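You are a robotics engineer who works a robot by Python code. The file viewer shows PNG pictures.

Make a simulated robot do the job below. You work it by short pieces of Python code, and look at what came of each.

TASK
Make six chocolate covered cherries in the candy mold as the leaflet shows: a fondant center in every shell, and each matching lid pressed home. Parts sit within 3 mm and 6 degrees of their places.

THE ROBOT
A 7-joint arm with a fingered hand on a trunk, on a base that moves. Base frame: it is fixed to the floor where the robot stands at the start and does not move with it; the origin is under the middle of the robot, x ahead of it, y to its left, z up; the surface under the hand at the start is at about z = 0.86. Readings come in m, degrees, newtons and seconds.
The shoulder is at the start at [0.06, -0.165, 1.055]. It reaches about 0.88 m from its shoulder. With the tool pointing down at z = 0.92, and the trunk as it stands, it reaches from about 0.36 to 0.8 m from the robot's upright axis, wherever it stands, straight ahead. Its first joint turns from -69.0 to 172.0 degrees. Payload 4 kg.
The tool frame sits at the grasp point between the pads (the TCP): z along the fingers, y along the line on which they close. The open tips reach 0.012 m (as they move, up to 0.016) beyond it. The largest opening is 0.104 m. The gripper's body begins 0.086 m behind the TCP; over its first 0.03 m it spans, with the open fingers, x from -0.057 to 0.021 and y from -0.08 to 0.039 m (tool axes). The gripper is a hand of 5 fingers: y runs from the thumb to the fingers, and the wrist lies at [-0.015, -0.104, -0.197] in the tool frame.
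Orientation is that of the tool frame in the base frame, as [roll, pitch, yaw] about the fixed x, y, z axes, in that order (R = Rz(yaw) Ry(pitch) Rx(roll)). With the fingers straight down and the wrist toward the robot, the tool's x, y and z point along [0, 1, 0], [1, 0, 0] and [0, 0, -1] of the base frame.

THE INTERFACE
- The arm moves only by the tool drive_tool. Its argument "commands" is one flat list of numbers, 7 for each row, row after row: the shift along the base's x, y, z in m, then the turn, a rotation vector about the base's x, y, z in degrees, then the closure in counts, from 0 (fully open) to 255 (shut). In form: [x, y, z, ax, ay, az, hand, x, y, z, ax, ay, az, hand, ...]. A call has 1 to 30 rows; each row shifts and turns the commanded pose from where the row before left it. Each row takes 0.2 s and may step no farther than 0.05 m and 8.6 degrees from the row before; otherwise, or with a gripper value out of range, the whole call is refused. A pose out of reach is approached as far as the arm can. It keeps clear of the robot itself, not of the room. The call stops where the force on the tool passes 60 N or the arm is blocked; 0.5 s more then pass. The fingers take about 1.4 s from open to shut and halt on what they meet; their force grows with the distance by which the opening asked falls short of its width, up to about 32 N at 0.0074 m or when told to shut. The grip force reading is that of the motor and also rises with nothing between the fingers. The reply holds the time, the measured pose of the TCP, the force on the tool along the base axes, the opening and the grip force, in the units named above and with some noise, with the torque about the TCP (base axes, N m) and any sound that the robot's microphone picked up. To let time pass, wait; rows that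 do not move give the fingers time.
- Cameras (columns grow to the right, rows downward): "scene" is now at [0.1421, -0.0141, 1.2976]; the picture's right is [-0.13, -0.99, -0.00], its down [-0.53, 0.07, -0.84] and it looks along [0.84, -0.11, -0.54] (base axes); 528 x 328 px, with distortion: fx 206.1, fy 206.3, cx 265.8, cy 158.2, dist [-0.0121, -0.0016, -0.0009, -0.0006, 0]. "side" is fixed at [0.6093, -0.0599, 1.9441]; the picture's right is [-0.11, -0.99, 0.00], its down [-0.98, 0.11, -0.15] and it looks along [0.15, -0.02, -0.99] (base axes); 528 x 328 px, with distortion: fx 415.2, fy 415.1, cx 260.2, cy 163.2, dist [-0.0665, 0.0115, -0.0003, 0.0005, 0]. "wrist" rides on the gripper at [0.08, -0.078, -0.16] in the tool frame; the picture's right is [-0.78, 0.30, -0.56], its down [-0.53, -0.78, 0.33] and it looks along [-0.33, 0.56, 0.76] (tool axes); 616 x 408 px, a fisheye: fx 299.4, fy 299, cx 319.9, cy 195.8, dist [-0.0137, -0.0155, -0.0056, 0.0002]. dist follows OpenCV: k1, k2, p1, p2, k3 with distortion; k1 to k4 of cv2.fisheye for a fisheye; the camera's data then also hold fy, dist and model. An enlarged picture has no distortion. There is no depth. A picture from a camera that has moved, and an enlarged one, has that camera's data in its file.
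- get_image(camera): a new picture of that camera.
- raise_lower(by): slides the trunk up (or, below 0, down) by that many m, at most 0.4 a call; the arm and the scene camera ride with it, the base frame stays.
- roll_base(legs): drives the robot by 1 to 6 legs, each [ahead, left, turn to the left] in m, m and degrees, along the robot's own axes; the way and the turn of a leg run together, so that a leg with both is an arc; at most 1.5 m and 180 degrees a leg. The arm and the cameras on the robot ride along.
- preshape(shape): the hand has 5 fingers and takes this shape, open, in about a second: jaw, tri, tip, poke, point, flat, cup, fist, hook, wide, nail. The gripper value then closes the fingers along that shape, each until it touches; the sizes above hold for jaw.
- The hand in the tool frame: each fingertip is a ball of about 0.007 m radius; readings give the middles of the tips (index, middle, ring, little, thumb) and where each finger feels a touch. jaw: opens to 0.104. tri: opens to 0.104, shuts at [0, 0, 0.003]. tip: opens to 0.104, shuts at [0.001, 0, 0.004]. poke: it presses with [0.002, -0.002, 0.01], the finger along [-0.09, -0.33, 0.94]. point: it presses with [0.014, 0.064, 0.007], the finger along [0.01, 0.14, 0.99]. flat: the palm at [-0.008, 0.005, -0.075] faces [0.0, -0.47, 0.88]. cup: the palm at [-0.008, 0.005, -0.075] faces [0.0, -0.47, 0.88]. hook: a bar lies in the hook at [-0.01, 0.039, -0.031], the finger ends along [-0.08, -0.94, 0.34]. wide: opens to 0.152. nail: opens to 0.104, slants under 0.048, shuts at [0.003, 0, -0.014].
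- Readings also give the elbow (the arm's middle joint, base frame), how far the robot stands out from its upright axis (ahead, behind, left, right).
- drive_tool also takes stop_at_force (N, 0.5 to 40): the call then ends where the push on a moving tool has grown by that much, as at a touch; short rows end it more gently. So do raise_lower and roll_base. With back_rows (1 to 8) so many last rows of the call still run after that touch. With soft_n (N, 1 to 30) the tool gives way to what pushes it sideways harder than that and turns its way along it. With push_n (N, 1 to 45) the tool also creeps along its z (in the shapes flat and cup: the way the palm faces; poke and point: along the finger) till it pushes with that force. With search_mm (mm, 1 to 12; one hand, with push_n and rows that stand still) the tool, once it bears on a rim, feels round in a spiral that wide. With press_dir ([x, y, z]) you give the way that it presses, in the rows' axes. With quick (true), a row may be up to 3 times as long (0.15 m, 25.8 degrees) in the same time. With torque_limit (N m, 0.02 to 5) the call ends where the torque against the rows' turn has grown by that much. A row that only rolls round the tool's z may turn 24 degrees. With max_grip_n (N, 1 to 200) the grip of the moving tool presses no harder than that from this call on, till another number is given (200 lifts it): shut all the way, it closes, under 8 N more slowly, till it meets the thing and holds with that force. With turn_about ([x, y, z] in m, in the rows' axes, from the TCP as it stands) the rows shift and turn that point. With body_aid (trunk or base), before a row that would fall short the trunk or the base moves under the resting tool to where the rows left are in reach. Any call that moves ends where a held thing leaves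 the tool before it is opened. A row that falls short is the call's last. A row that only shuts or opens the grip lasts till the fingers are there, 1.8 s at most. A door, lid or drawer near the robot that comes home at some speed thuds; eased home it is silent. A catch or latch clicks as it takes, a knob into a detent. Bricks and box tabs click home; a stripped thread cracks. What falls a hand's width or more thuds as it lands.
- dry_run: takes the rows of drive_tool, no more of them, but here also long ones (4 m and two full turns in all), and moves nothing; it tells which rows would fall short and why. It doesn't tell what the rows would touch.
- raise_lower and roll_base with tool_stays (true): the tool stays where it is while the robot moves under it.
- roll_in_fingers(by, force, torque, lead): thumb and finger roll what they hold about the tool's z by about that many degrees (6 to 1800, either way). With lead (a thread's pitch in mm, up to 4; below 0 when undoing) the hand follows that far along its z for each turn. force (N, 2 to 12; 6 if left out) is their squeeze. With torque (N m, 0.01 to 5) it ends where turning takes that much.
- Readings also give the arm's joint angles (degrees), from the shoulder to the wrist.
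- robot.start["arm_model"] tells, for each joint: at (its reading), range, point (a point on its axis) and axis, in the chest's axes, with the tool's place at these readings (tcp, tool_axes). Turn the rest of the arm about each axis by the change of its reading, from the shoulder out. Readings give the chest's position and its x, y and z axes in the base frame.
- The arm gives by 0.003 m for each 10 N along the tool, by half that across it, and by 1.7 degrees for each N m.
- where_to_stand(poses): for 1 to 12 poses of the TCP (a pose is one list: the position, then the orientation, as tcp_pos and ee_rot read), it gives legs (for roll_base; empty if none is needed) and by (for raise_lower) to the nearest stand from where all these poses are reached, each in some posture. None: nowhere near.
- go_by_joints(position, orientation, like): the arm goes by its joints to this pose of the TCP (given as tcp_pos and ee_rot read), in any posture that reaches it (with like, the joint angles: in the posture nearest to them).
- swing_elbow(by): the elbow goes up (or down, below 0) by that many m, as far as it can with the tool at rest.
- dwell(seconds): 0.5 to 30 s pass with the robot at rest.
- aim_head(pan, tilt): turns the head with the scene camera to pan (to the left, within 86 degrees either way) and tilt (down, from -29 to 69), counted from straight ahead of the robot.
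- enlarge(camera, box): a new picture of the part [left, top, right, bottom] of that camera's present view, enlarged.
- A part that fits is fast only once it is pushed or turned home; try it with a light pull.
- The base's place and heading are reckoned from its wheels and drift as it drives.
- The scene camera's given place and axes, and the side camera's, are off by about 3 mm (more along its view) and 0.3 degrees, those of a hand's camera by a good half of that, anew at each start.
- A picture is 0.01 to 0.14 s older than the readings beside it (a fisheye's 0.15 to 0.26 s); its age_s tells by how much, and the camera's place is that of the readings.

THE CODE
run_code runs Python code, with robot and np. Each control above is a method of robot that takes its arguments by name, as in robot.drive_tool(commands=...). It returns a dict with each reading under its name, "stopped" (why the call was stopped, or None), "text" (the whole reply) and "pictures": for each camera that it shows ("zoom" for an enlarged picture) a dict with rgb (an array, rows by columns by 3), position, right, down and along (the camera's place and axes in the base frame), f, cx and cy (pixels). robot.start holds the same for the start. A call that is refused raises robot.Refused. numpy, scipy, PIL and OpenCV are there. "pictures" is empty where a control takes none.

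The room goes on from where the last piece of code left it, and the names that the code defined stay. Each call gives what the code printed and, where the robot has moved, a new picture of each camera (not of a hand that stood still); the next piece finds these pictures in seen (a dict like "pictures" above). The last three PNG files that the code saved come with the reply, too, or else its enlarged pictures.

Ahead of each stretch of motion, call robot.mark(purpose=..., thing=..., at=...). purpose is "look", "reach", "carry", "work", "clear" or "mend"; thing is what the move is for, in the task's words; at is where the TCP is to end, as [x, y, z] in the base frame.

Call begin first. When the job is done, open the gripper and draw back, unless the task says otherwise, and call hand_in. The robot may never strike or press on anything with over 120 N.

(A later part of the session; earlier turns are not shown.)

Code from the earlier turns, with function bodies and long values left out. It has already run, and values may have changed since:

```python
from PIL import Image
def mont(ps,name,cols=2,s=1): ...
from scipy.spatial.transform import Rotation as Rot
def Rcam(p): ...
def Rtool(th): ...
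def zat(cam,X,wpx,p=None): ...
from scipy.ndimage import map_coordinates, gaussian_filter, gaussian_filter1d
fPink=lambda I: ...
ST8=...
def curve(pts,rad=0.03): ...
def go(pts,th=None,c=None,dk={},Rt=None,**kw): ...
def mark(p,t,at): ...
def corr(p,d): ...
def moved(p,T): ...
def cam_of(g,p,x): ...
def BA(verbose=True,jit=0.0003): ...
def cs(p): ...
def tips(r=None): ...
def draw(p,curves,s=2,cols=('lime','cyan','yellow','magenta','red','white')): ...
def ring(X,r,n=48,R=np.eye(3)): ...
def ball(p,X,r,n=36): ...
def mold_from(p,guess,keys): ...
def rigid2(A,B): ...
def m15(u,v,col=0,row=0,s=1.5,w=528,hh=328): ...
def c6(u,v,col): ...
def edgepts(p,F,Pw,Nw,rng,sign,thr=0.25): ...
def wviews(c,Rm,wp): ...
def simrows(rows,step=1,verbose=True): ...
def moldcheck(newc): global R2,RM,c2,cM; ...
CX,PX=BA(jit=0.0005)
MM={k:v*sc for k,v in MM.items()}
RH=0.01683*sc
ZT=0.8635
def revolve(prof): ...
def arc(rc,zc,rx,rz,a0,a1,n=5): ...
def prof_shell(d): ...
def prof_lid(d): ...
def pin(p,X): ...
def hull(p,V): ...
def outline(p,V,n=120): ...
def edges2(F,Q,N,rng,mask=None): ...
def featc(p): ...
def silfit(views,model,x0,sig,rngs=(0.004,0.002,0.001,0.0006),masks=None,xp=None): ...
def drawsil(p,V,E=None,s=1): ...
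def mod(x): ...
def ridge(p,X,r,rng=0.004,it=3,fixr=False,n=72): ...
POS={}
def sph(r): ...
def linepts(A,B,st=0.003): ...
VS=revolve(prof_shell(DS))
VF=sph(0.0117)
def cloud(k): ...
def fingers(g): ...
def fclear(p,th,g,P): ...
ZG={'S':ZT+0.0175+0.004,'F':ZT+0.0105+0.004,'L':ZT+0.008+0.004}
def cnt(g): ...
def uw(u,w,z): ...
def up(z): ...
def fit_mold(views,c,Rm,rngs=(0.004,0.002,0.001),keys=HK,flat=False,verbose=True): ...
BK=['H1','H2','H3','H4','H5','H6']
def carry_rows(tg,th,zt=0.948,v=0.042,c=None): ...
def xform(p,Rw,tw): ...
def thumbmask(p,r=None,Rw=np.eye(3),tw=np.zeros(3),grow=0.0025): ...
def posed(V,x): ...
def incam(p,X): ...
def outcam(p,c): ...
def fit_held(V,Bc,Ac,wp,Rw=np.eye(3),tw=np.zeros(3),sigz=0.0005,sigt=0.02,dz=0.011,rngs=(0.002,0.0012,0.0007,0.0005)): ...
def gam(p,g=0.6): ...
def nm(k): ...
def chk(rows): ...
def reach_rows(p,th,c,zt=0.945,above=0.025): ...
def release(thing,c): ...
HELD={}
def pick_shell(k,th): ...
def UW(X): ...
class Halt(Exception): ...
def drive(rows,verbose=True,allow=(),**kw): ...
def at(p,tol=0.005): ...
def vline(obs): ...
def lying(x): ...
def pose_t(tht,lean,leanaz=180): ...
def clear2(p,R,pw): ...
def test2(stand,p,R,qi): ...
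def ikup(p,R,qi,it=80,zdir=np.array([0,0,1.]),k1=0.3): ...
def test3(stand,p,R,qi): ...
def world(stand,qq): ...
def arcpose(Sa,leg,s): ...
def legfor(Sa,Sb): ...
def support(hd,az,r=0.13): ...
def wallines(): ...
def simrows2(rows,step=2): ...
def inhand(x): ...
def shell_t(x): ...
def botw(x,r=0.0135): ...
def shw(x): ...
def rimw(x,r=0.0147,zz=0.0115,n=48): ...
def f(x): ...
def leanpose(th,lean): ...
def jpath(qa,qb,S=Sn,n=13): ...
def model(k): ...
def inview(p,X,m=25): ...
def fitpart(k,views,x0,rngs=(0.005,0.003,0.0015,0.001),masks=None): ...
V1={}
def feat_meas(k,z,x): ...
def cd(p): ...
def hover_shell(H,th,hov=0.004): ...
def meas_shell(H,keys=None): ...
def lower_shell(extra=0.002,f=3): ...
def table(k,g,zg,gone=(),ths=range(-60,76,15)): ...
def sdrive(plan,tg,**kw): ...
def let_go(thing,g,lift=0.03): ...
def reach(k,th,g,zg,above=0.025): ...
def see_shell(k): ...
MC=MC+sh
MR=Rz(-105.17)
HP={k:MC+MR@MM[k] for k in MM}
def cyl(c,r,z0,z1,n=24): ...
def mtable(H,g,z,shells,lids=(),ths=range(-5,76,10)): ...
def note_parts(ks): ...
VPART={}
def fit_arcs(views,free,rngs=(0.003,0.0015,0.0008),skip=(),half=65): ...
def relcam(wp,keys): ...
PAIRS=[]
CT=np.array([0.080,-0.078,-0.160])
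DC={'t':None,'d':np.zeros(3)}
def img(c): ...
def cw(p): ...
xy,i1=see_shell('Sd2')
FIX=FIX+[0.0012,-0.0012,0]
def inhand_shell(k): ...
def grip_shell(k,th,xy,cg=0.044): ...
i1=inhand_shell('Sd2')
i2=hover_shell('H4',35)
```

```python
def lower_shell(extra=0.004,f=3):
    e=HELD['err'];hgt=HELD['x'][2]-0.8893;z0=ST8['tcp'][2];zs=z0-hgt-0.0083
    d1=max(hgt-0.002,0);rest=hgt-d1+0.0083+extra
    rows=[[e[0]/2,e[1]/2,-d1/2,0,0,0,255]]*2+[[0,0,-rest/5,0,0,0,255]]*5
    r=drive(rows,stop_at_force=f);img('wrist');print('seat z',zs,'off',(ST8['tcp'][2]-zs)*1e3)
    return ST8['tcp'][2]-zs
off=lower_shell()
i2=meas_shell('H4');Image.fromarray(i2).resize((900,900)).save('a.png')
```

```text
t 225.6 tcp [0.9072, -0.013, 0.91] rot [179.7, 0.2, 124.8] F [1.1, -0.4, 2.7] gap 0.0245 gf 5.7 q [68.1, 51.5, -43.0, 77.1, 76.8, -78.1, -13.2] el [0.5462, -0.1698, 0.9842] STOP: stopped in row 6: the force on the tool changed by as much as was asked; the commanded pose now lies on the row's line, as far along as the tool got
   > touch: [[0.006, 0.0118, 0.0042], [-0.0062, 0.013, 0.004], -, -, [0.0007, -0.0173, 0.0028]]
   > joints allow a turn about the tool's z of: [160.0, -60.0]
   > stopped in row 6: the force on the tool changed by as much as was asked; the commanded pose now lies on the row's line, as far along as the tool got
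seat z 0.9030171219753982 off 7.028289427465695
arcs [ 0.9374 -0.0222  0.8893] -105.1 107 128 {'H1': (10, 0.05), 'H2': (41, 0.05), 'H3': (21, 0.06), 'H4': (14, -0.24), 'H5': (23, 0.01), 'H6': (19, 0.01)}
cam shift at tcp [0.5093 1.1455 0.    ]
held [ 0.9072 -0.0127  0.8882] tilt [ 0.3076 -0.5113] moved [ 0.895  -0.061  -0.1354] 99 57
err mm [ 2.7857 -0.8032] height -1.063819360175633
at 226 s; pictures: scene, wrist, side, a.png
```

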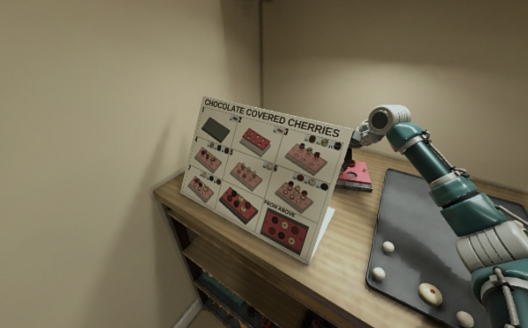

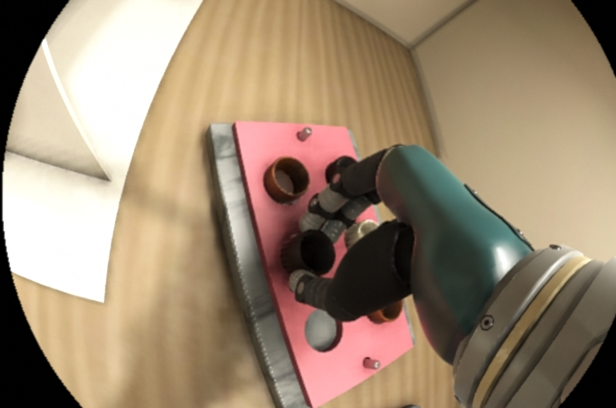

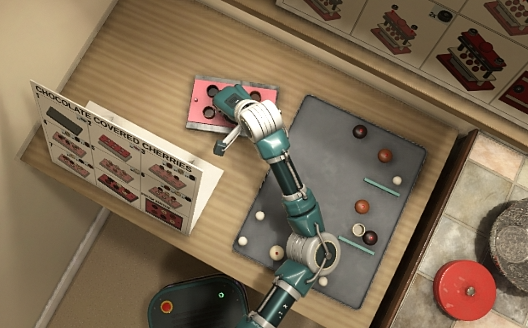

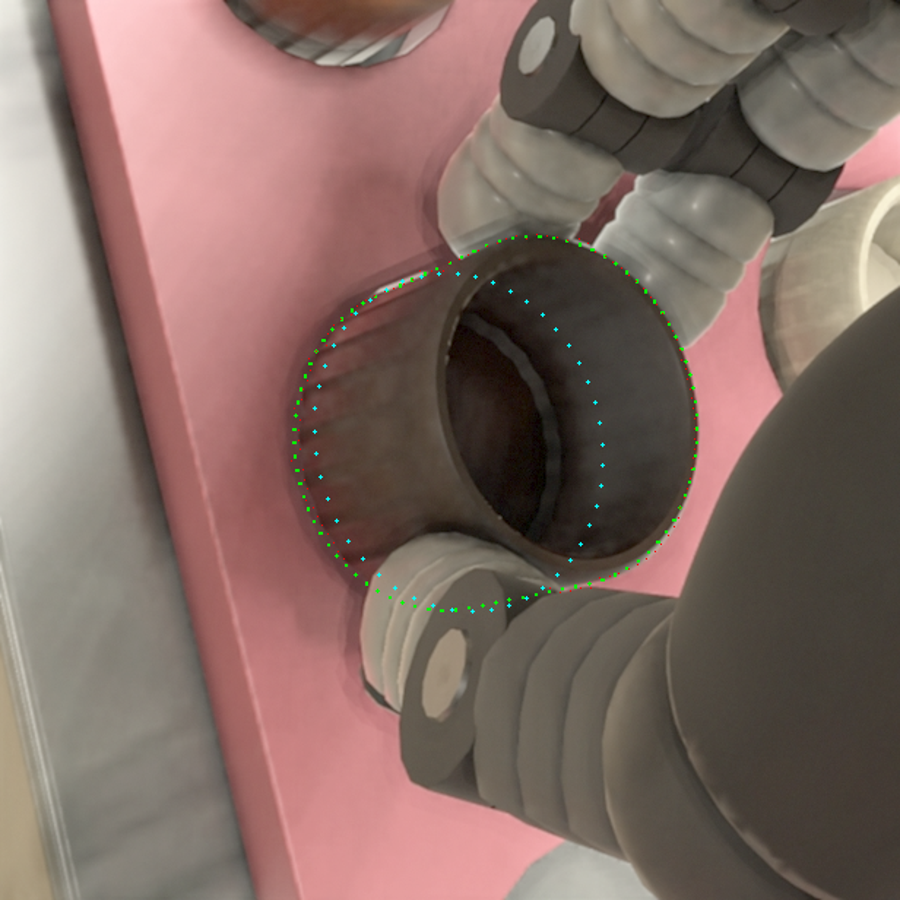

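```python
def fit_arcs(views,free,rngs=(0.003,0.0015,0.0008),skip=(),half=65,sz=0.001,st=0.003):
    c=MC.copy();Rm=MR.copy();Fs=[gaussian_filter(fPink(p['rgb'].astype(float)),0.7) for p in views];x=np.zeros(6)
    for rng in rngs:
        dat=[]
        for p,F in zip(views,Fs):
            for k in BK:
                if k in skip: continue
                C_=c+Rm@MM[k];v=p['position']-C_;a0=np.arctan2(v[1],v[0])
                an=np.linspace(0,2*np.pi,40,endpoint=False) if k in free else a0+np.radians(np.linspace(-half,half,19))
                D=np.c_[np.cos(an),np.sin(an),0*an]@(Rm@MR.T).T;E,ok=edgepts(p,F,C_+D*RH,D,rng,1)
                for X in E[ok]: dat.append(np.r_[p['position'],X-p['position'],MM[k],BK.index(k)])
        dat=np.array(dat);fs=max(0.15,rng*150)
        def f(x):
            R2=Rot.from_rotvec(x[3:]).as_matrix()@MR;o=(dat[:,:3]-MC-x[:3])@R2;d=dat[:,3:6]@R2
            Y=o-d*(o[:,2]/d[:,2])[:,None];return (np.linalg.norm(Y-dat[:,6:9],axis=1)-RH)*1e3
        sig=np.array([.01,.01,sz,st,st,0.005])
        for it in range(6):
            r0=f(x);J=np.array([(f(x+np.eye(6)[i]*2e-5)-r0)/2e-5 for i in range(6)]).T;w_=1/(1+(r0/fs)**2)/0.4**2
            x=x+np.linalg.solve((J.T*w_)@J+np.diag(1/sig**2),-(J.T*w_)@r0-x/sig**2)
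        res=f(x);c=MC+x[:3];Rm=Rot.from_rotvec(x[3:]).as_matrix()@MR
    print('arcs',(x[:3]*1e3).round(2),np.degrees(x[3:]).round(2),(np.abs(res)<0.3).sum(),len(res),{k:(int((dat[:,9]==i).sum()),round(float(np.median(res[dat[:,9]==i])),2)) for i,k in enumerate(BK) if (dat[:,9]==i).any()})
    return c,Rm
i2=meas_shell('H4');Image.fromarray(i2).resize((900,900)).save('a.png')
e=HELD['err']*0.85
mark('carry','dark shell',np.r_[ST8['tcp'][:2]+e,0.903])
r=drive([[e[0]*0.3,e[1]*0.3,0.0015,0,0,0,255],[e[0]*0.7,e[1]*0.7,0,0,0,0,255]])
i2=meas_shell('H4');Image.fromarray(i2).resize((900,900)).save('b.png')
```

```text
arcs [-0.67 -0.95  0.29] [-0.02  0.04  0.04] 105 128 {'H1': (10, 0.07), 'H2': (41, 0.05), 'H3': (21, 0.07), 'H4': (14, -0.22), 'H5': (23, 0.0), 'H6': (19, 0.05)}
cam shift at tcp [ 0.6677  0.9658 -0.3101]
held [ 0.9075 -0.0129  0.8879] tilt [ 0.2234 -0.6458] moved [ 0.981  -0.1111 -0.1842] 99 61
err mm [ 2.527  -0.5785] height -1.424606762656433
t 226.6 tcp [0.9104, -0.0125, 0.9102] rot [179.7, 0.2, 124.8] F [0.2, 0.4, -0.2] gap 0.0217 gf 5.3 q [68.4, 51.2, -43.0, 76.5, 76.7, -78.3, -13.4] el [0.5458, -0.1671, 0.9822] STOP: None
   > touch: [[0.0057, 0.0127, 0.0036], [-0.0061, 0.0129, 0.0044], -, -, [0.001, -0.0171, 0.0039]]
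   > joints allow a turn about the tool's z of: [160.0, -60.0]
arcs [-0.35  0.99 -0.62] [-0.    0.02  0.09] 117 132 {'H1': (14, 0.04), 'H2': (44, 0.03), 'H3': (16, 0.03), 'H4': (16, -0.09), 'H5': (23, -0.02), 'H6': (19, 0.14)}
cam shift at tcp [ 0.3535 -0.9512  0.61  ]
held [ 0.9087 -0.0137  0.8893] tilt [ 0.5954 -0.8375] moved [ 0.2286  0.1529 -0.0823] 98 64
err mm [1.3316 0.2064] height -0.008742147343254736
at 227 s; pictures: scene, wrist, side, a.png, b.png
```

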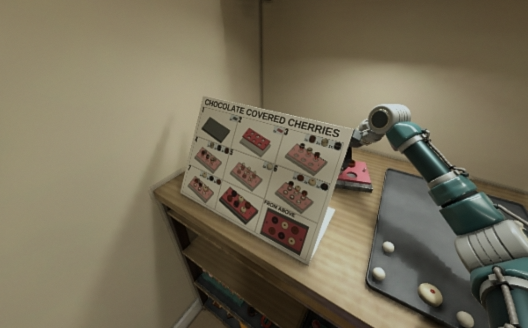

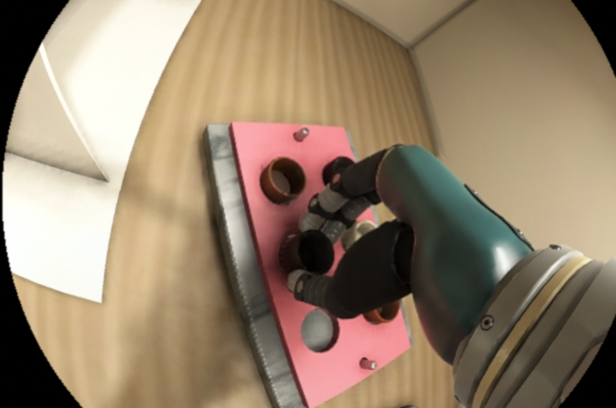

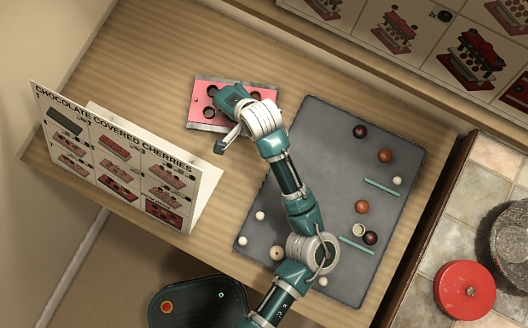

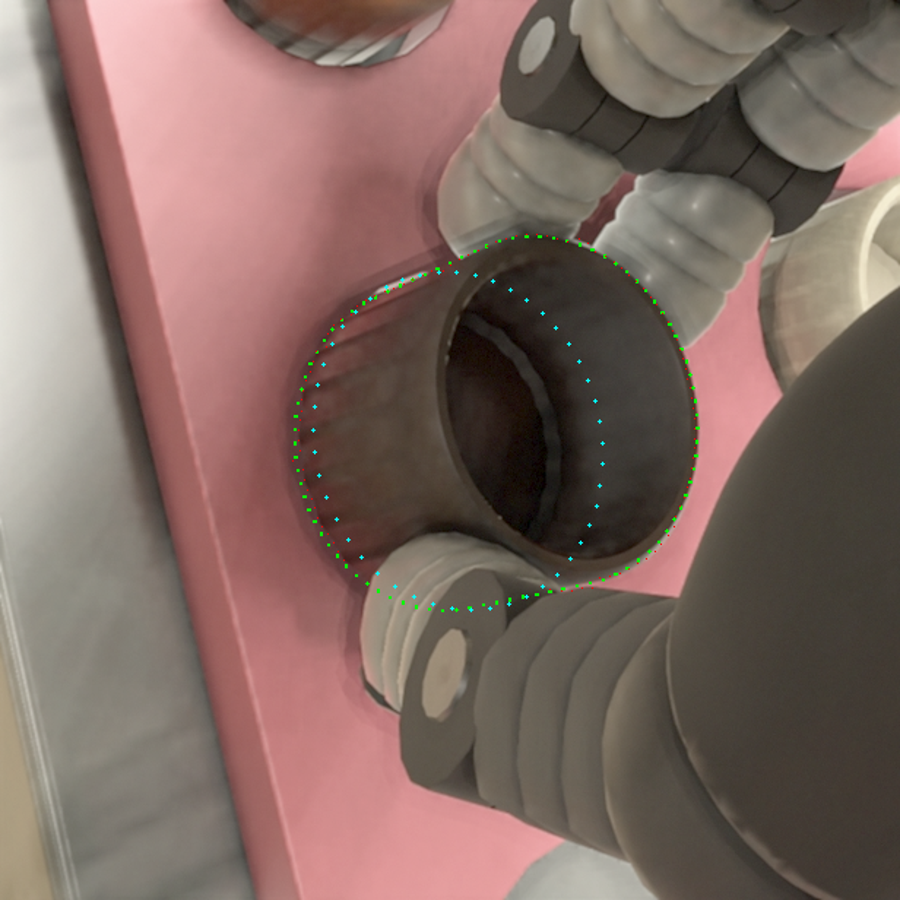

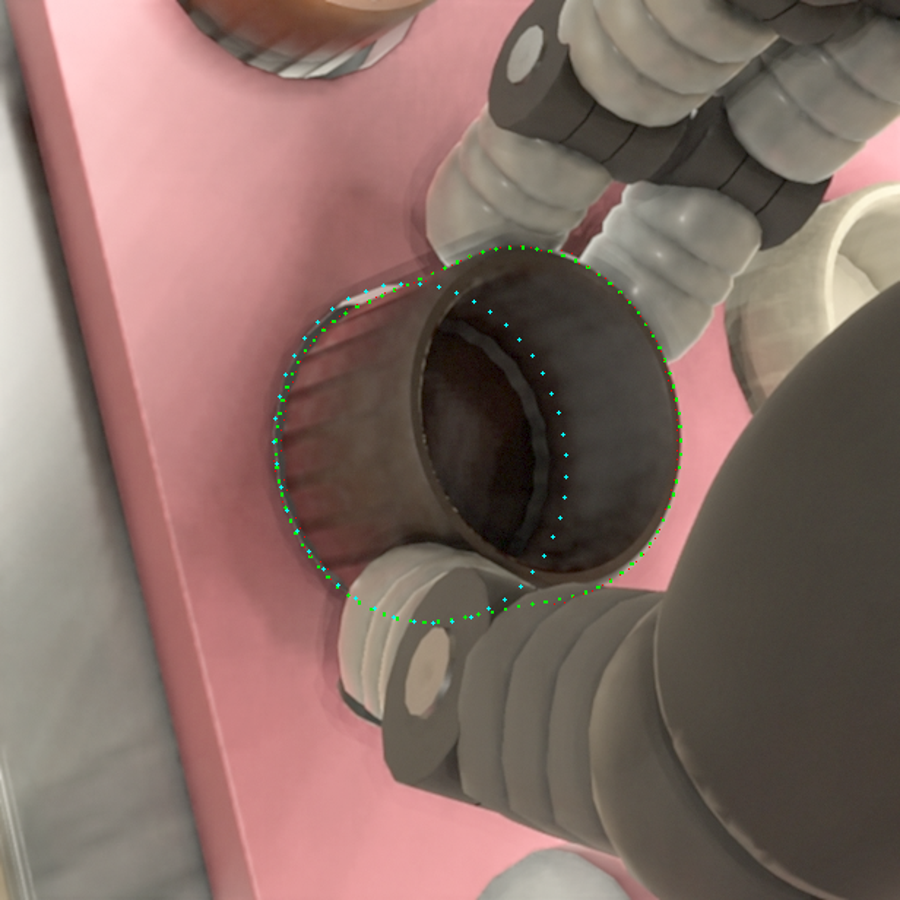

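```python
r=drive([[0.0014,0.0002,0,0,0,0,255]]+[[0,0,-0.0024,0,0,0,255]]*5,stop_at_force=3)
i2=meas_shell('H4');Image.fromarray(i2).resize((900,900)).save('a.png')
```

```text
t 228.5 tcp [0.9114, -0.0124, 0.9031] rot [179.8, 0.2, 124.8] F [0.0, -0.1, 0.3] gap 0.0217 gf 6.1 q [67.6, 51.1, -43.0, 76.3, 76.5, -77.5, -13.7] el [0.5437, -0.1687, 0.9803] STOP: stopped in row 6: the force on the tool changed by as much as was asked; the commanded pose now lies on the row's line, as far along as the tool got
   > touch: [[0.0065, 0.0123, 0.0038], [-0.0073, 0.0123, 0.0036], -, -, [0.0003, -0.0164, 0.0043]]
   > joints allow a turn about the tool's z of: [160.0, -60.0]
   > stopped in row 6: the force on the tool changed by as much as was asked; the commanded pose now lies on the row's line, as far along as the tool got
arcs [-1.06 -0.29 -0.4 ] [-0.06  0.05  0.12] 113 131 {'H1': (14, 0.04), 'H2': (43, 0.05), 'H3': (19, 0.06), 'H4': (15, 0.1), 'H5': (21, -0.0), 'H6': (19, 0.03)}
cam shift at tcp [1.0639 0.3299 0.3869]
held [ 0.9103 -0.0132  0.8818] tilt [ 0.1707 -0.3153] moved [ 0.3641 -0.1902  0.1086] 78 52
err mm [-0.3215 -0.3062] height -7.515091038601152
at 228 s; pictures: scene, wrist, side, a.png
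```

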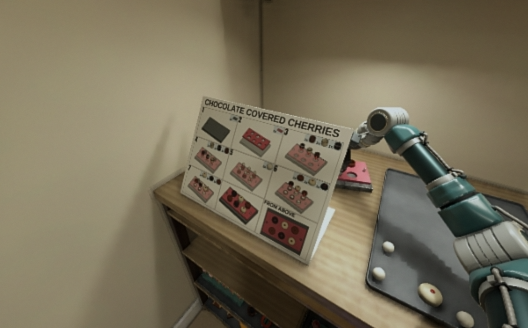

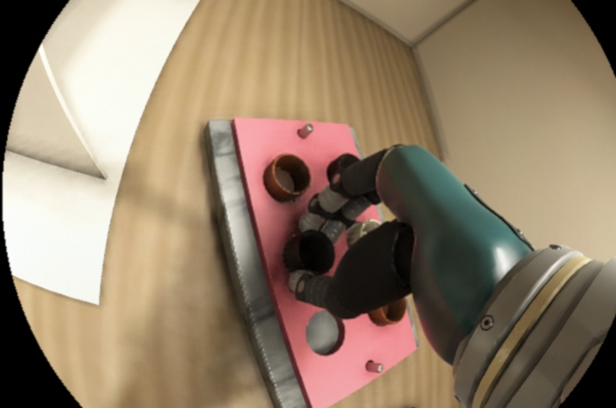

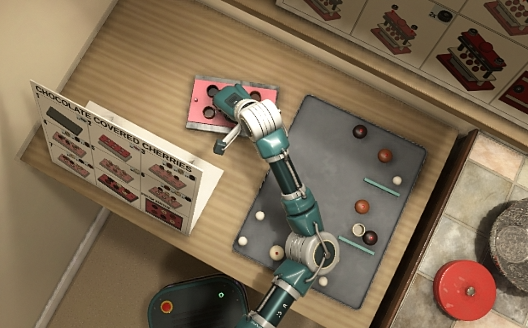

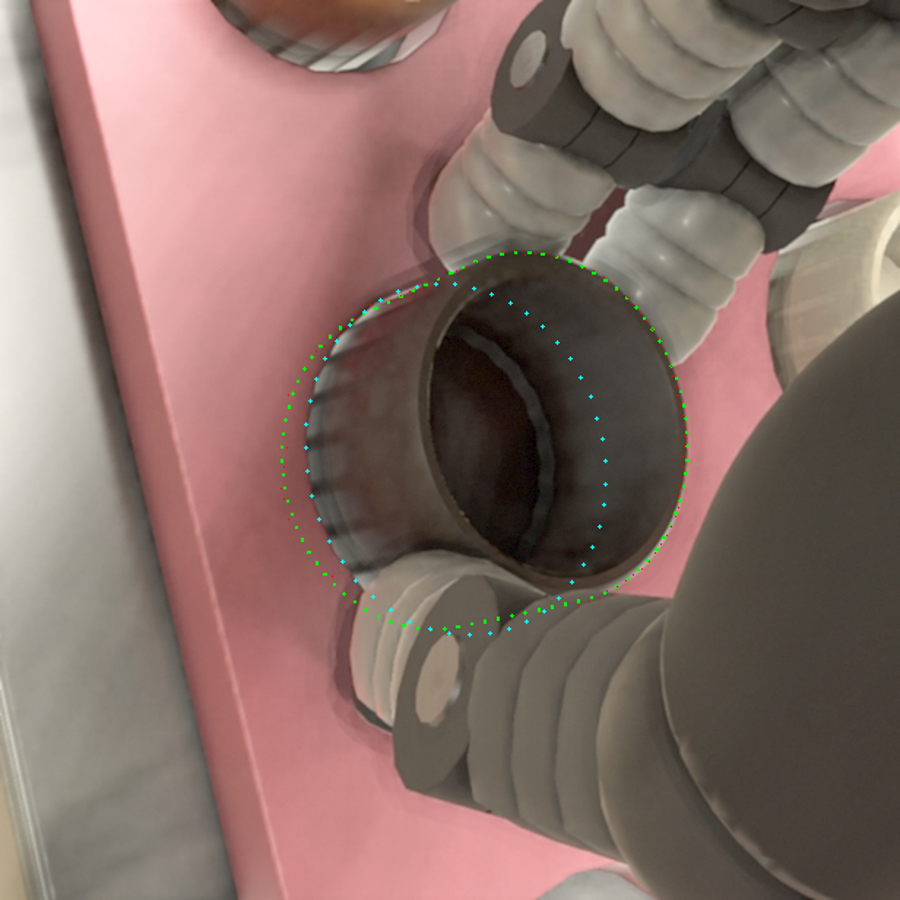

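```python
print(POS['Sw2'],POS['Ld2'],POS['Lm2'])
for g,zg in ((0.040,0.8864),(0.040,0.889),(0.036,0.889)): table('Sw2',g,zg,ths=range(-70,31,10))
import matplotlib
```

```text
[ 0.5802 -0.3051  0.887 ] [ 0.5557 -0.3349  0.881 ] [ 0.6369 -0.3254  0.8806]
Sw2 -70:3/239 -60:2/240 -50:1/246 -40:0/256 -30:0/271 -20:1/288 -10:1/300 0:3/300 10:2/300 20:-2/300 30:-4/300
Sw2 -70:4/238 -60:4/239 -50:3/246 -40:2/256 -30:2/271 -20:3/288 -10:3/300 0:5/300 10:4/300 20:0/300 30:-2/300
Sw2 -70:4/238 -60:5/239 -50:4/246 -40:4/256 -30:3/271 -20:4/288 -10:5/300 0:6/300 10:4/300 20:1/300 30:-1/300
Traceback (most recent call last):
  File "code132", line 3, in <module>
    import matplotlib
ModuleNotFoundError: No module named 'matplotlib'
at 228 s; pictures: none, as the robot has not moved
```

```python
let_go('dark shell',0.042)
reach('Sw2',2,0.040,0.8885,above=0.02)
xy,i1=see_shell('Sw2')
note_parts(['Lw1','F5','Lw2','F2','F3'])
mont([i1,gam(zat('side',MC,110))['rgb']],'a.png',2,1.3)
```

```text
t 230.8 tcp [0.9105, -0.012, 0.9323] rot [179.7, 0.2, 124.7] F [0.5, -0.2, 0.3] gap 0.041 gf 0.0 q [71.0, 50.4, -42.6, 75.4, 76.6, -80.8, -13.4] el [0.5508, -0.1601, 0.9923] STOP: None
   > joints allow a turn about the tool's z of: [160.0, -60.0]
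rows 14 {'up': 0.207, 'fore': 0.1, 'wr': 0.099, 'hand': 0.109, 'cam': 0.036, '-err': -0.0} [ 60. 128. -70. 107. 119. -46. -22.]
t 234.7 tcp [0.5809, -0.306, 0.9074] rot [-179.8, 0.1, 92.2] F [0.0, -0.2, 0.3] gap 0.0392 gf 0.1 q [61.7, 127.2, -70.0, 106.6, 117.3, -47.0, -20.8] el [0.1736, -0.2254, 1.1451] STOP: None
   > joints allow a turn about the tool's z of: [210.0, -100.0]
seen [-1.292   2.0627] [-1.2511  2.0585] 93 107 0.8472222222222222
Lw1 [-1.3  1.6] 120 [-1.2  1.6] 1.0
F5 [-1.1  1.5] 83 [-1.1  1.5] 0.7
Lw2 out
F2 out
F3 out
at 235 s; pictures: scene, wrist, side, a.png
```

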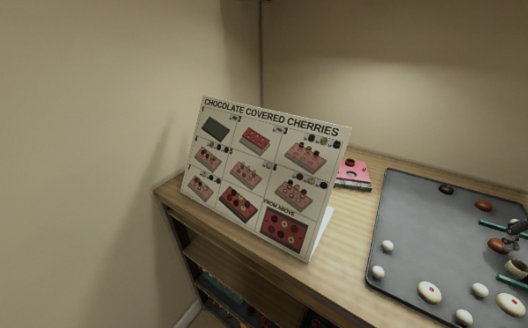

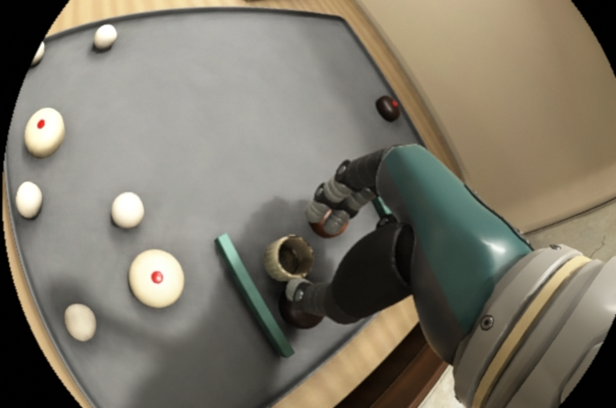

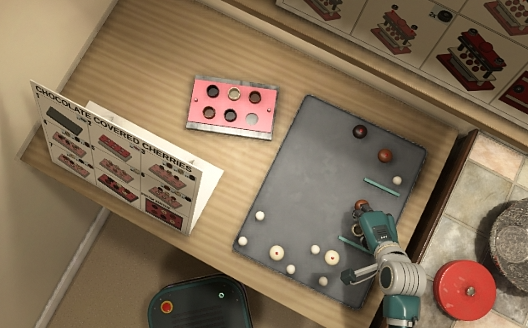

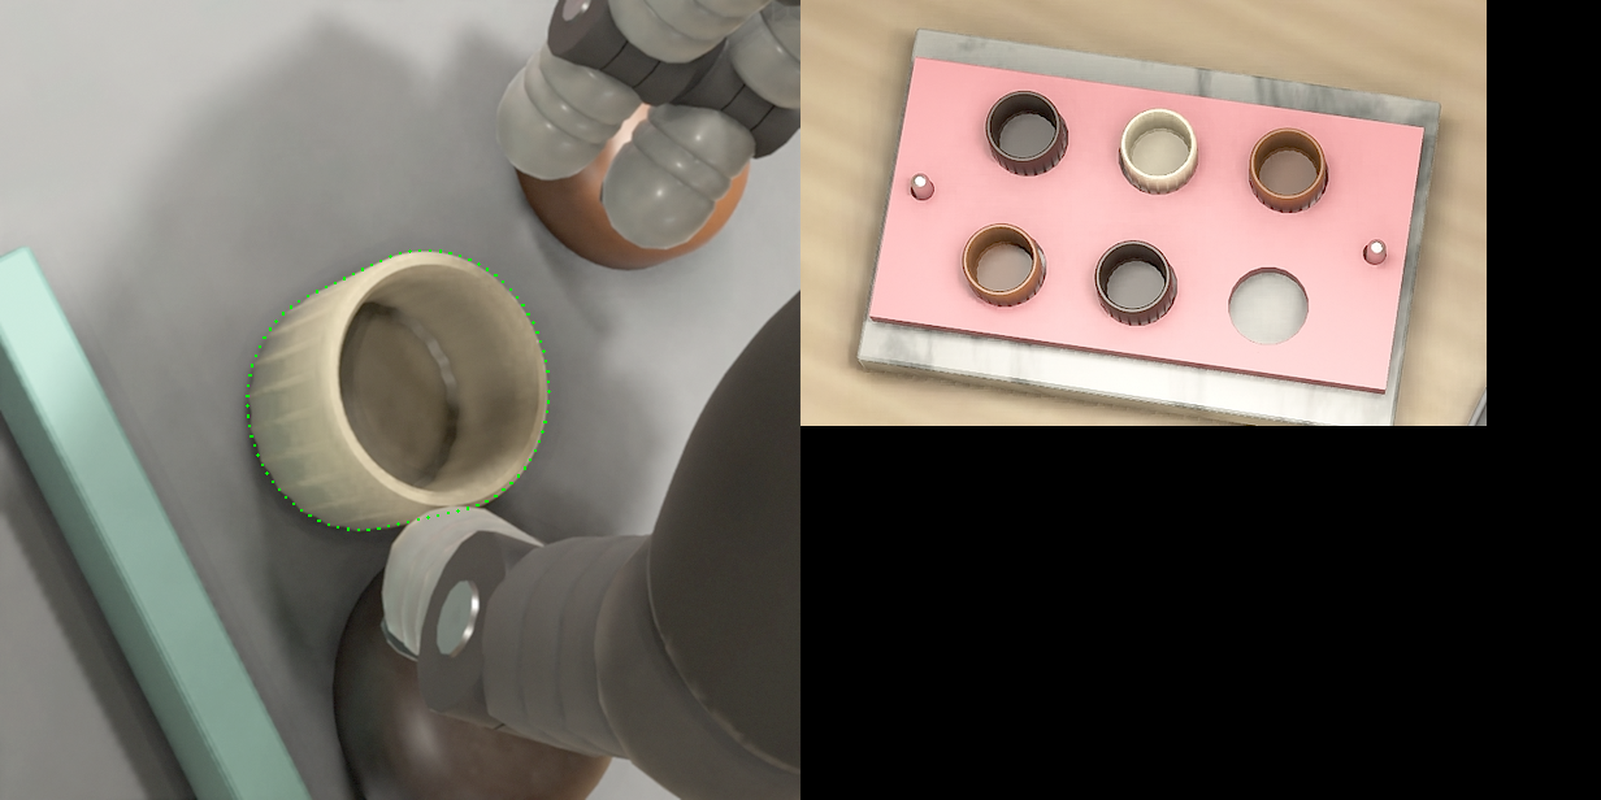

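```python
_carry=carry_rows
def carry_rows(tg,th,zt=0.948,v=0.042,c=None):
    rows=_carry(np.array(tg)+[0,0,0.010],th,zt,v,c);cc=rows[-1,6]
    return np.vstack([rows,[0,0,-0.005,0,0,0,cc],[0,0,-0.0035,0,0,0,cc],[0,0,-0.0015,0,0,0,cc]])
ZG['S']=0.8873
i1=grip_shell('Sw2',2,xy,cg=0.040);POS.pop('Sw2')
FREE=[]
def meas_shell(H,keys=None):
    wp=img('wrist');Rw,tw=relcam(wp,FREE);x,zs,inf=fit_held(VS,HELD['Bc'],HELD['Ac'],wp,Rw,tw)
    HELD['err']=HP[H][:2]-x[:2];HELD['x']=x;print('err mm',HELD['err']*1e3,'height',(x[2]-0.8893)*1e3)
    q=dict(gam(zs));q['rgb']=drawsil(q,posed(VS,x),inf['E'][0],1)
    return draw(q,[ring(HP[H],RH)],1,cols=('cyan',))
i2=hover_shell('H2',35)
mont([i1,i2],'a.png',2,1.3)
```

```text
t 235.6 tcp [0.5778, -0.3048, 0.8871] rot [-179.8, 0.0, 92.2] F [-0.7, 0.7, 0.3] gap 0.0392 gf 0.1 q [62.2, 127.0, -73.7, 107.7, 116.4, -43.8, -21.4] el [0.1725, -0.2301, 1.1426] STOP: None
   > joints allow a turn about the tool's z of: [210.0, -110.0]
t 237.1 tcp [0.5778, -0.305, 0.8872] rot [-179.9, 0.1, 92.2] F [-0.1, 0.5, 1.1] gap 0.0246 gf 5.4 q [62.2, 127.0, -73.7, 107.6, 116.4, -43.8, -21.4] el [0.1725, -0.2301, 1.1426] STOP: None
   > mean force: [-0.02, -0.25, 0.28]
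   > touch: [[0.006, 0.0156, 0.0038], [-0.0063, 0.0149, 0.0039], -, -, [0.0001, -0.0155, 0.003]]
   > joints allow a turn about the tool's z of: [210.0, -110.0]
sil-ridge [-0.3273  0.0188] 75 102 0.5416666666666666
in hand [ 0.7439  1.3561 23.4484]
rows 17 {'up': 0.223, 'fore': 0.143, 'wr': 0.14, 'hand': 0.147, 'cam': 0.073, '-err': -0.0} [ 65.  54. -35.  73.  77. -83. -21.]
t 241.0 tcp [0.8951, -0.0692, 0.9176] rot [179.7, -0.1, 124.9] F [-0.1, -0.9, -0.6] gap 0.0246 gf 6.5 q [67.4, 56.3, -40.5, 74.4, 81.0, -79.7, -19.7] el [0.5278, -0.1885, 0.9902] STOP: None
   > touch: [[0.0062, 0.0151, 0.0041], [-0.0064, 0.0155, 0.004], -, -, [-0.0004, -0.0148, 0.0029]]
   > joints allow a turn about the tool's z of: [170.0, -60.0]
arcs [-1.16 -1.22 -1.23] [-0.05  0.07  0.04] 145 152 {'H1': (12, -0.01), 'H2': (17, -0.02), 'H3': (24, -0.01), 'H4': (19, 0.05), 'H5': (48, 0.03), 'H6': (32, 0.0)}
cam shift at tcp [1.0921 1.2201 1.1421]
held [ 0.8966 -0.0671  0.8944] tilt [ 0.8226 -0.4814] moved [-0.04   -0.4491 -0.1956] 99 89
err mm [-1.2891 -0.405 ] height 5.103378138979875
at 241 s; pictures: scene, wrist, side, a.png
```

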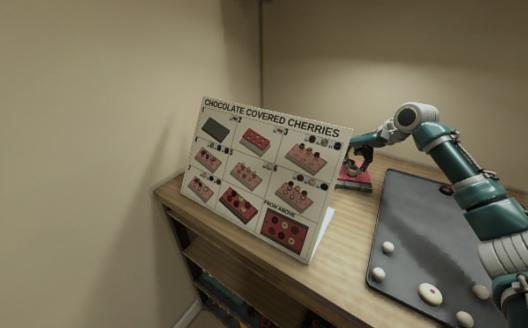

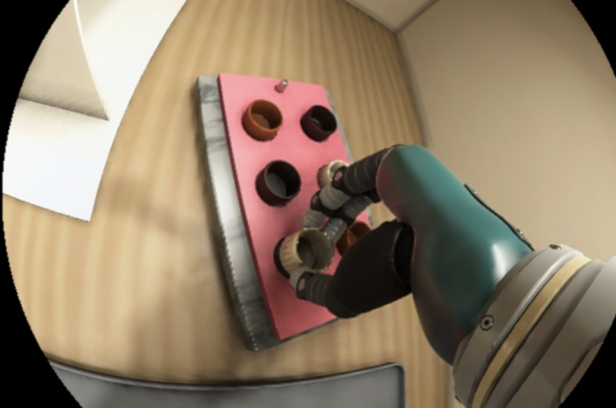

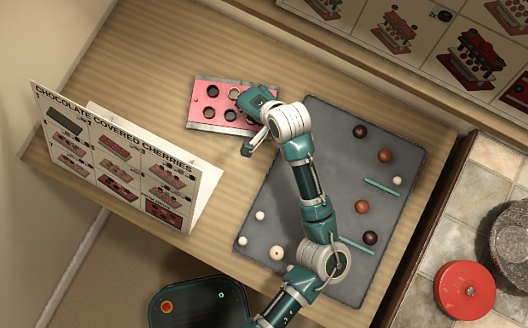

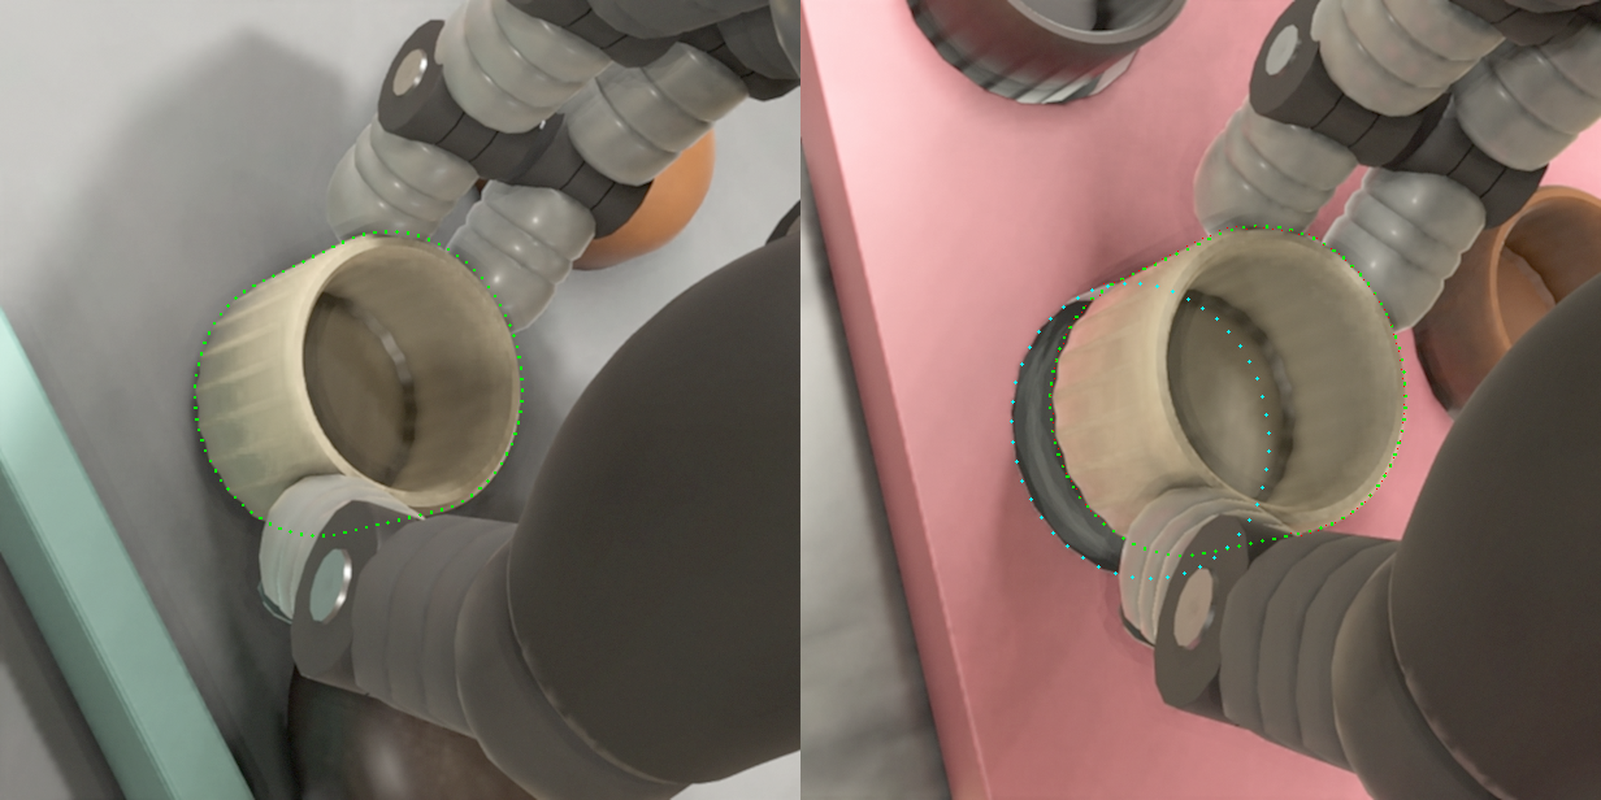

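```python
HELD['err']=HELD['err']*0.75
off=lower_shell()
i2=meas_shell('H2');Image.fromarray(i2).resize((900,900)).save('a.png')
print(np.mean([t[1] for t in PAIRS],0),np.std([t[1] for t in PAIRS],0))
for k in ['F1','F2','F3','F4','F5','F6']: table(k,0.032,ZG['F'])
```

```text
t 243.1 tcp [0.8952, -0.0677, 0.9034] rot [179.7, -0.1, 124.9] F [-0.4, 0.7, 0.7] gap 0.0246 gf 5.5 q [65.3, 56.7, -40.2, 75.2, 81.0, -78.1, -19.8] el [0.5203, -0.1917, 0.9827] STOP: stopped in row 7: the force on the tool changed by as much as was asked; the commanded pose now lies on the row's line, as far along as the tool got
   > touch: [[0.0054, 0.0148, 0.0042], [-0.006, 0.0154, 0.0043], -, -, [0.0002, -0.0146, 0.0033]]
   > joints allow a turn about the tool's z of: [170.0, -60.0]
   > stopped in row 7: the force on the tool changed by as much as was asked; the commanded pose now lies on the row's line, as far along as the tool got
seat z 0.903832229470264 off -0.09662186102021852
arcs [ 0.15 -0.17  0.09] [ 0.02 -0.07 -0.06] 128 142 {'H1': (17, -0.02), 'H2': (15, 0.15), 'H3': (21, 0.06), 'H4': (19, -0.03), 'H5': (41, -0.01), 'H6': (29, 0.04)}
cam shift at tcp [-0.0925  0.1296 -0.0278]
held [ 0.8958 -0.0668  0.8803] tilt [ 0.3284 -0.1255] moved [-0.116  -0.575   0.0276] 71 52
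err mm [-0.4286 -0.7246] height -8.984750259351415
[ 0.0799 -0.0782 -0.16  ] [0.0006 0.0013 0.001 ]
F1 -60:-5/154 -45:-7/157 -30:-8/154 -15:-7/151 0:-5/143 15:1/140 30:7/139 45:5/140 60:4/136! 75:5/119!
F2 -60:11/1! -45:16/28 -30:14/57 -15:9/87 0:5/116 15:2/119 30:0/118 45:1/115 60:0/112 75:-1/108
F3 -60:-3/56! -45:-5/83! -30:-5/94! -15:-4/93! 0:-6/92! 15:-5/90! 30:-3/87! 45:-5/83 60:-5/79 75:-5/75
F4 -60:-5/149! -45:-3/175! -30:-3/204! -15:-4/234! 0:-5/232! 15:-5/230 30:-1/226 45:0/223 60:1/219 75:-4/215
F5 -60:6/161! -45:13/180 -30:19/206 -15:18/236 0:12/268 15:6/270 30:-1/267 45:-5/264 60:-6/260 75:-4/256
F6 -60:-3/224! -45:-4/246! -30:-5/274! -15:-4/300! 0:-2/300! 15:1/300! 30:7/300 45:13/300 60:10/300 75:4/300
at 243 s; pictures: scene, wrist, side, a.png
```

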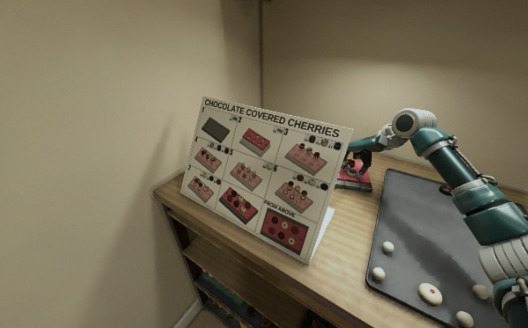

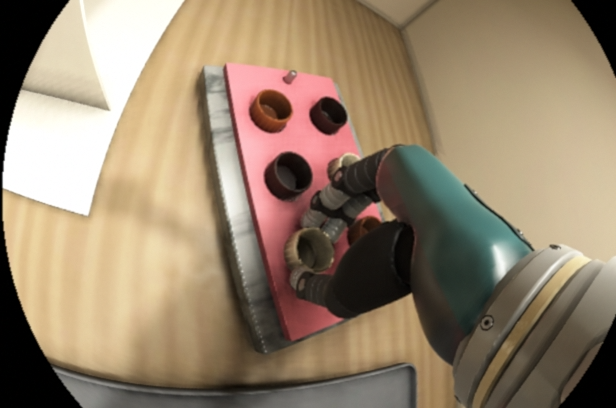

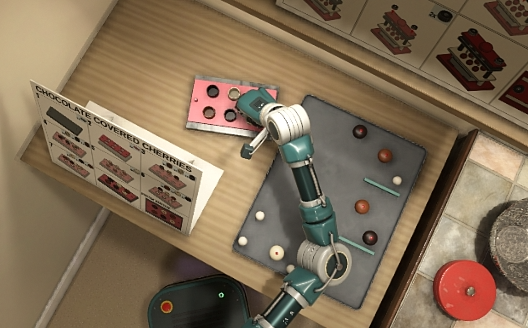

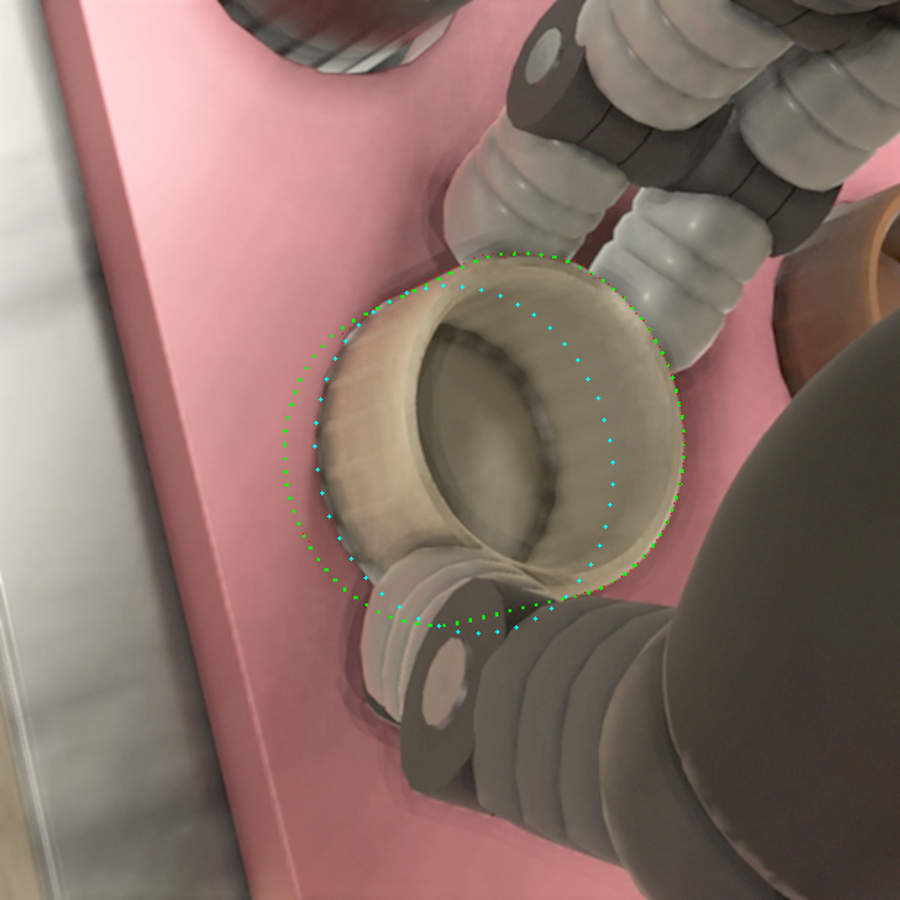

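```python
print(FIX[:,2].max(),np.unique(FIX[:,2].round(4)))
for k in ['F3','F4']:
    d_=np.linalg.norm(FIX[:,:2]-POS[k][:2],axis=1);print(k,np.sort(d_)[:3])
    for zg in (0.880,0.8815,0.883): print(zg,end=' ');table(k,0.030,zg,ths=range(0,91,10))
for k in ['F1','F2','F5','F6']: table(k,0.033,0.8795)
print(VF.min(0),VF.max(0))
s=img('scene')
mont([V1['F3']['rgb'],V1['F4']['rgb'],VPART['F4'][0]['rgb']],'a.png',3)
```

```text
0.8760000000000001 [0.87  0.872 0.876]
F3 [0.0202 0.0204 0.0204]
0.88 F3 0:-3/92! 10:-4/90! 20:-3/89! 30:-3/87! 40:-3/84 50:-4/82 60:-4/79 70:-4/77 80:-3/74 90:-3/72
0.8815 F3 0:-2/92! 10:-2/90! 20:-2/89! 30:-2/87! 40:-2/84 50:-2/82 60:-2/79 70:-2/77 80:-2/74 90:-2/72
0.883 F3 0:-1/92! 10:-1/90! 20:-0/89! 30:-0/87! 40:-0/84 50:-1/82 60:-1/79 70:-1/77 80:-0/74 90:-0/72
F4 [0.0188 0.0189 0.0192]
0.88 F4 0:-4/232! 10:-4/230! 20:-2/229 30:1/226 40:3/224 50:2/221 60:2/219 70:-1/216 80:-3/214 90:-4/211
0.8815 F4 0:-2/232! 10:-2/230! 20:-1/229 30:1/226 40:4/224 50:3/221 60:3/219 70:0/216 80:-2/214 90:-2/211
0.883 F4 0:-1/232! 10:-1/230! 20:0/229 30:2/226 40:5/224 50:4/221 60:4/219 70:1/216 80:-0/214 90:-1/211
F1 -60:-4/154 -45:-6/157 -30:-7/154 -15:-6/151 0:-4/143 15:1/140 30:8/139 45:6/140 60:5/136! 75:5/119!
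F2 -60:11/1! -45:16/28 -30:15/57 -15:9/87 0:5/117 15:2/119 30:0/117 45:1/115 60:1/111 75:-0/108
F5 -60:7/161! -45:13/180 -30:19/206 -15:19/237 0:12/268 15:6/270 30:-0/267 45:-4/263 60:-6/260 75:-3/256
F6 -60:-2/224! -45:-4/246! -30:-4/274! -15:-3/300! 0:-1/300! 15:2/300! 30:7/300 45:13/300 60:10/300 75:5/300
[-0.0117 -0.0117 -0.0117] [0.0117 0.0117 0.0117]
at 243 s; pictures: a.png
```

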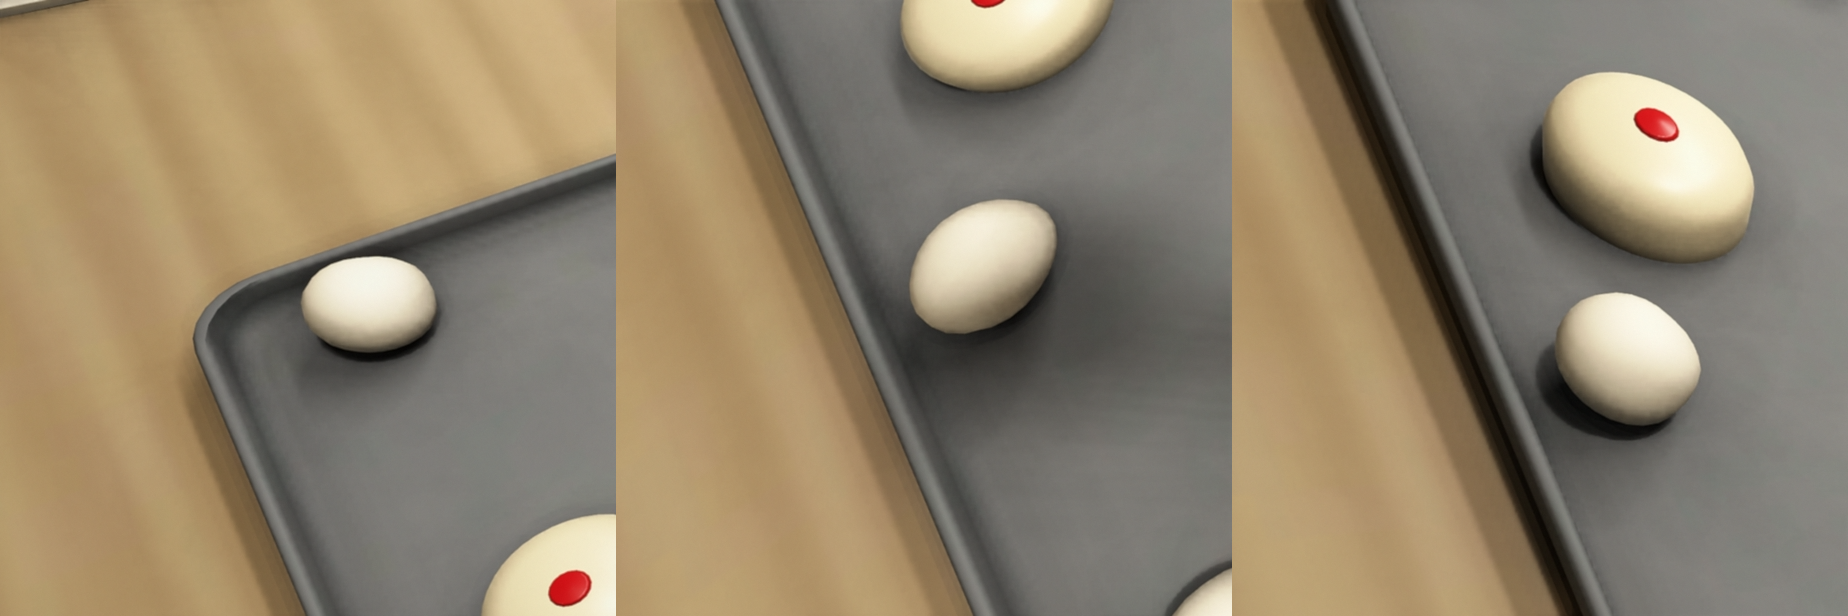

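```python
ZG['F']=0.879;ZF=ZT+0.0114
def see_ball(k):
    p=np.r_[POS[k][:2],ZF];wp=img('wrist');z=cw(zat('wrist',p,110,wp))
    x,inf=silfit([z],lambda x:[VF+[x[0],x[1],ZF]],p[:2],[.005,.005],rngs=(0.005,0.003,0.0015,0.0008),masks=[thumbmask(z)])
    print('seen',(x-p[:2])*1e3,inf['inl'],inf['n'])
    return x,drawsil(gam(z,0.9),VF+np.r_[x,ZF],inf['E'][0],1)
let_go('white shell',0.042)
reach('F2',-10,0.034,ZG['F'],above=0.024)
xy,i1=see_ball('F2')
wp=img('wrist');VRIM=[cw(zat('wrist',POS['F3'],130,wp))]
mont([i1,gam(zat('side',MC,110))['rgb'],draw(VRIM[0],[FIX],1)],'a.png',3,1)
```

```text
t 245.8 tcp [0.8941, -0.0685, 0.9331] rot [179.7, -0.1, 124.9] F [0.5, 0.1, -0.5] gap 0.0423 gf 0.0 q [68.9, 56.0, -39.9, 74.4, 80.8, -81.7, -19.2] el [0.5291, -0.1859, 0.9923] STOP: None
   > joints allow a turn about the tool's z of: [170.0, -60.0]
rows 11 {'up': 0.231, 'fore': 0.146, 'wr': 0.141, 'hand': 0.111, 'cam': 0.074, '-err': -0.0} [ 49. 104. -42. 140.  70. -68.  62.]
t 249.0 tcp [0.6445, -0.0599, 0.9041] rot [180.0, 0.2, 79.9] F [-0.3, 0.5, -0.5] gap 0.0353 gf 0.0 q [50.5, 103.5, -42.9, 140.3, 69.4, -69.4, 62.3] el [0.3006, -0.2655, 1.1076] STOP: None
   > joints allow a turn about the tool's z of: [40.0, -230.0]
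seen [-0.1482  1.0682] 92 111
at 249 s; pictures: scene, wrist, side, a.png
```

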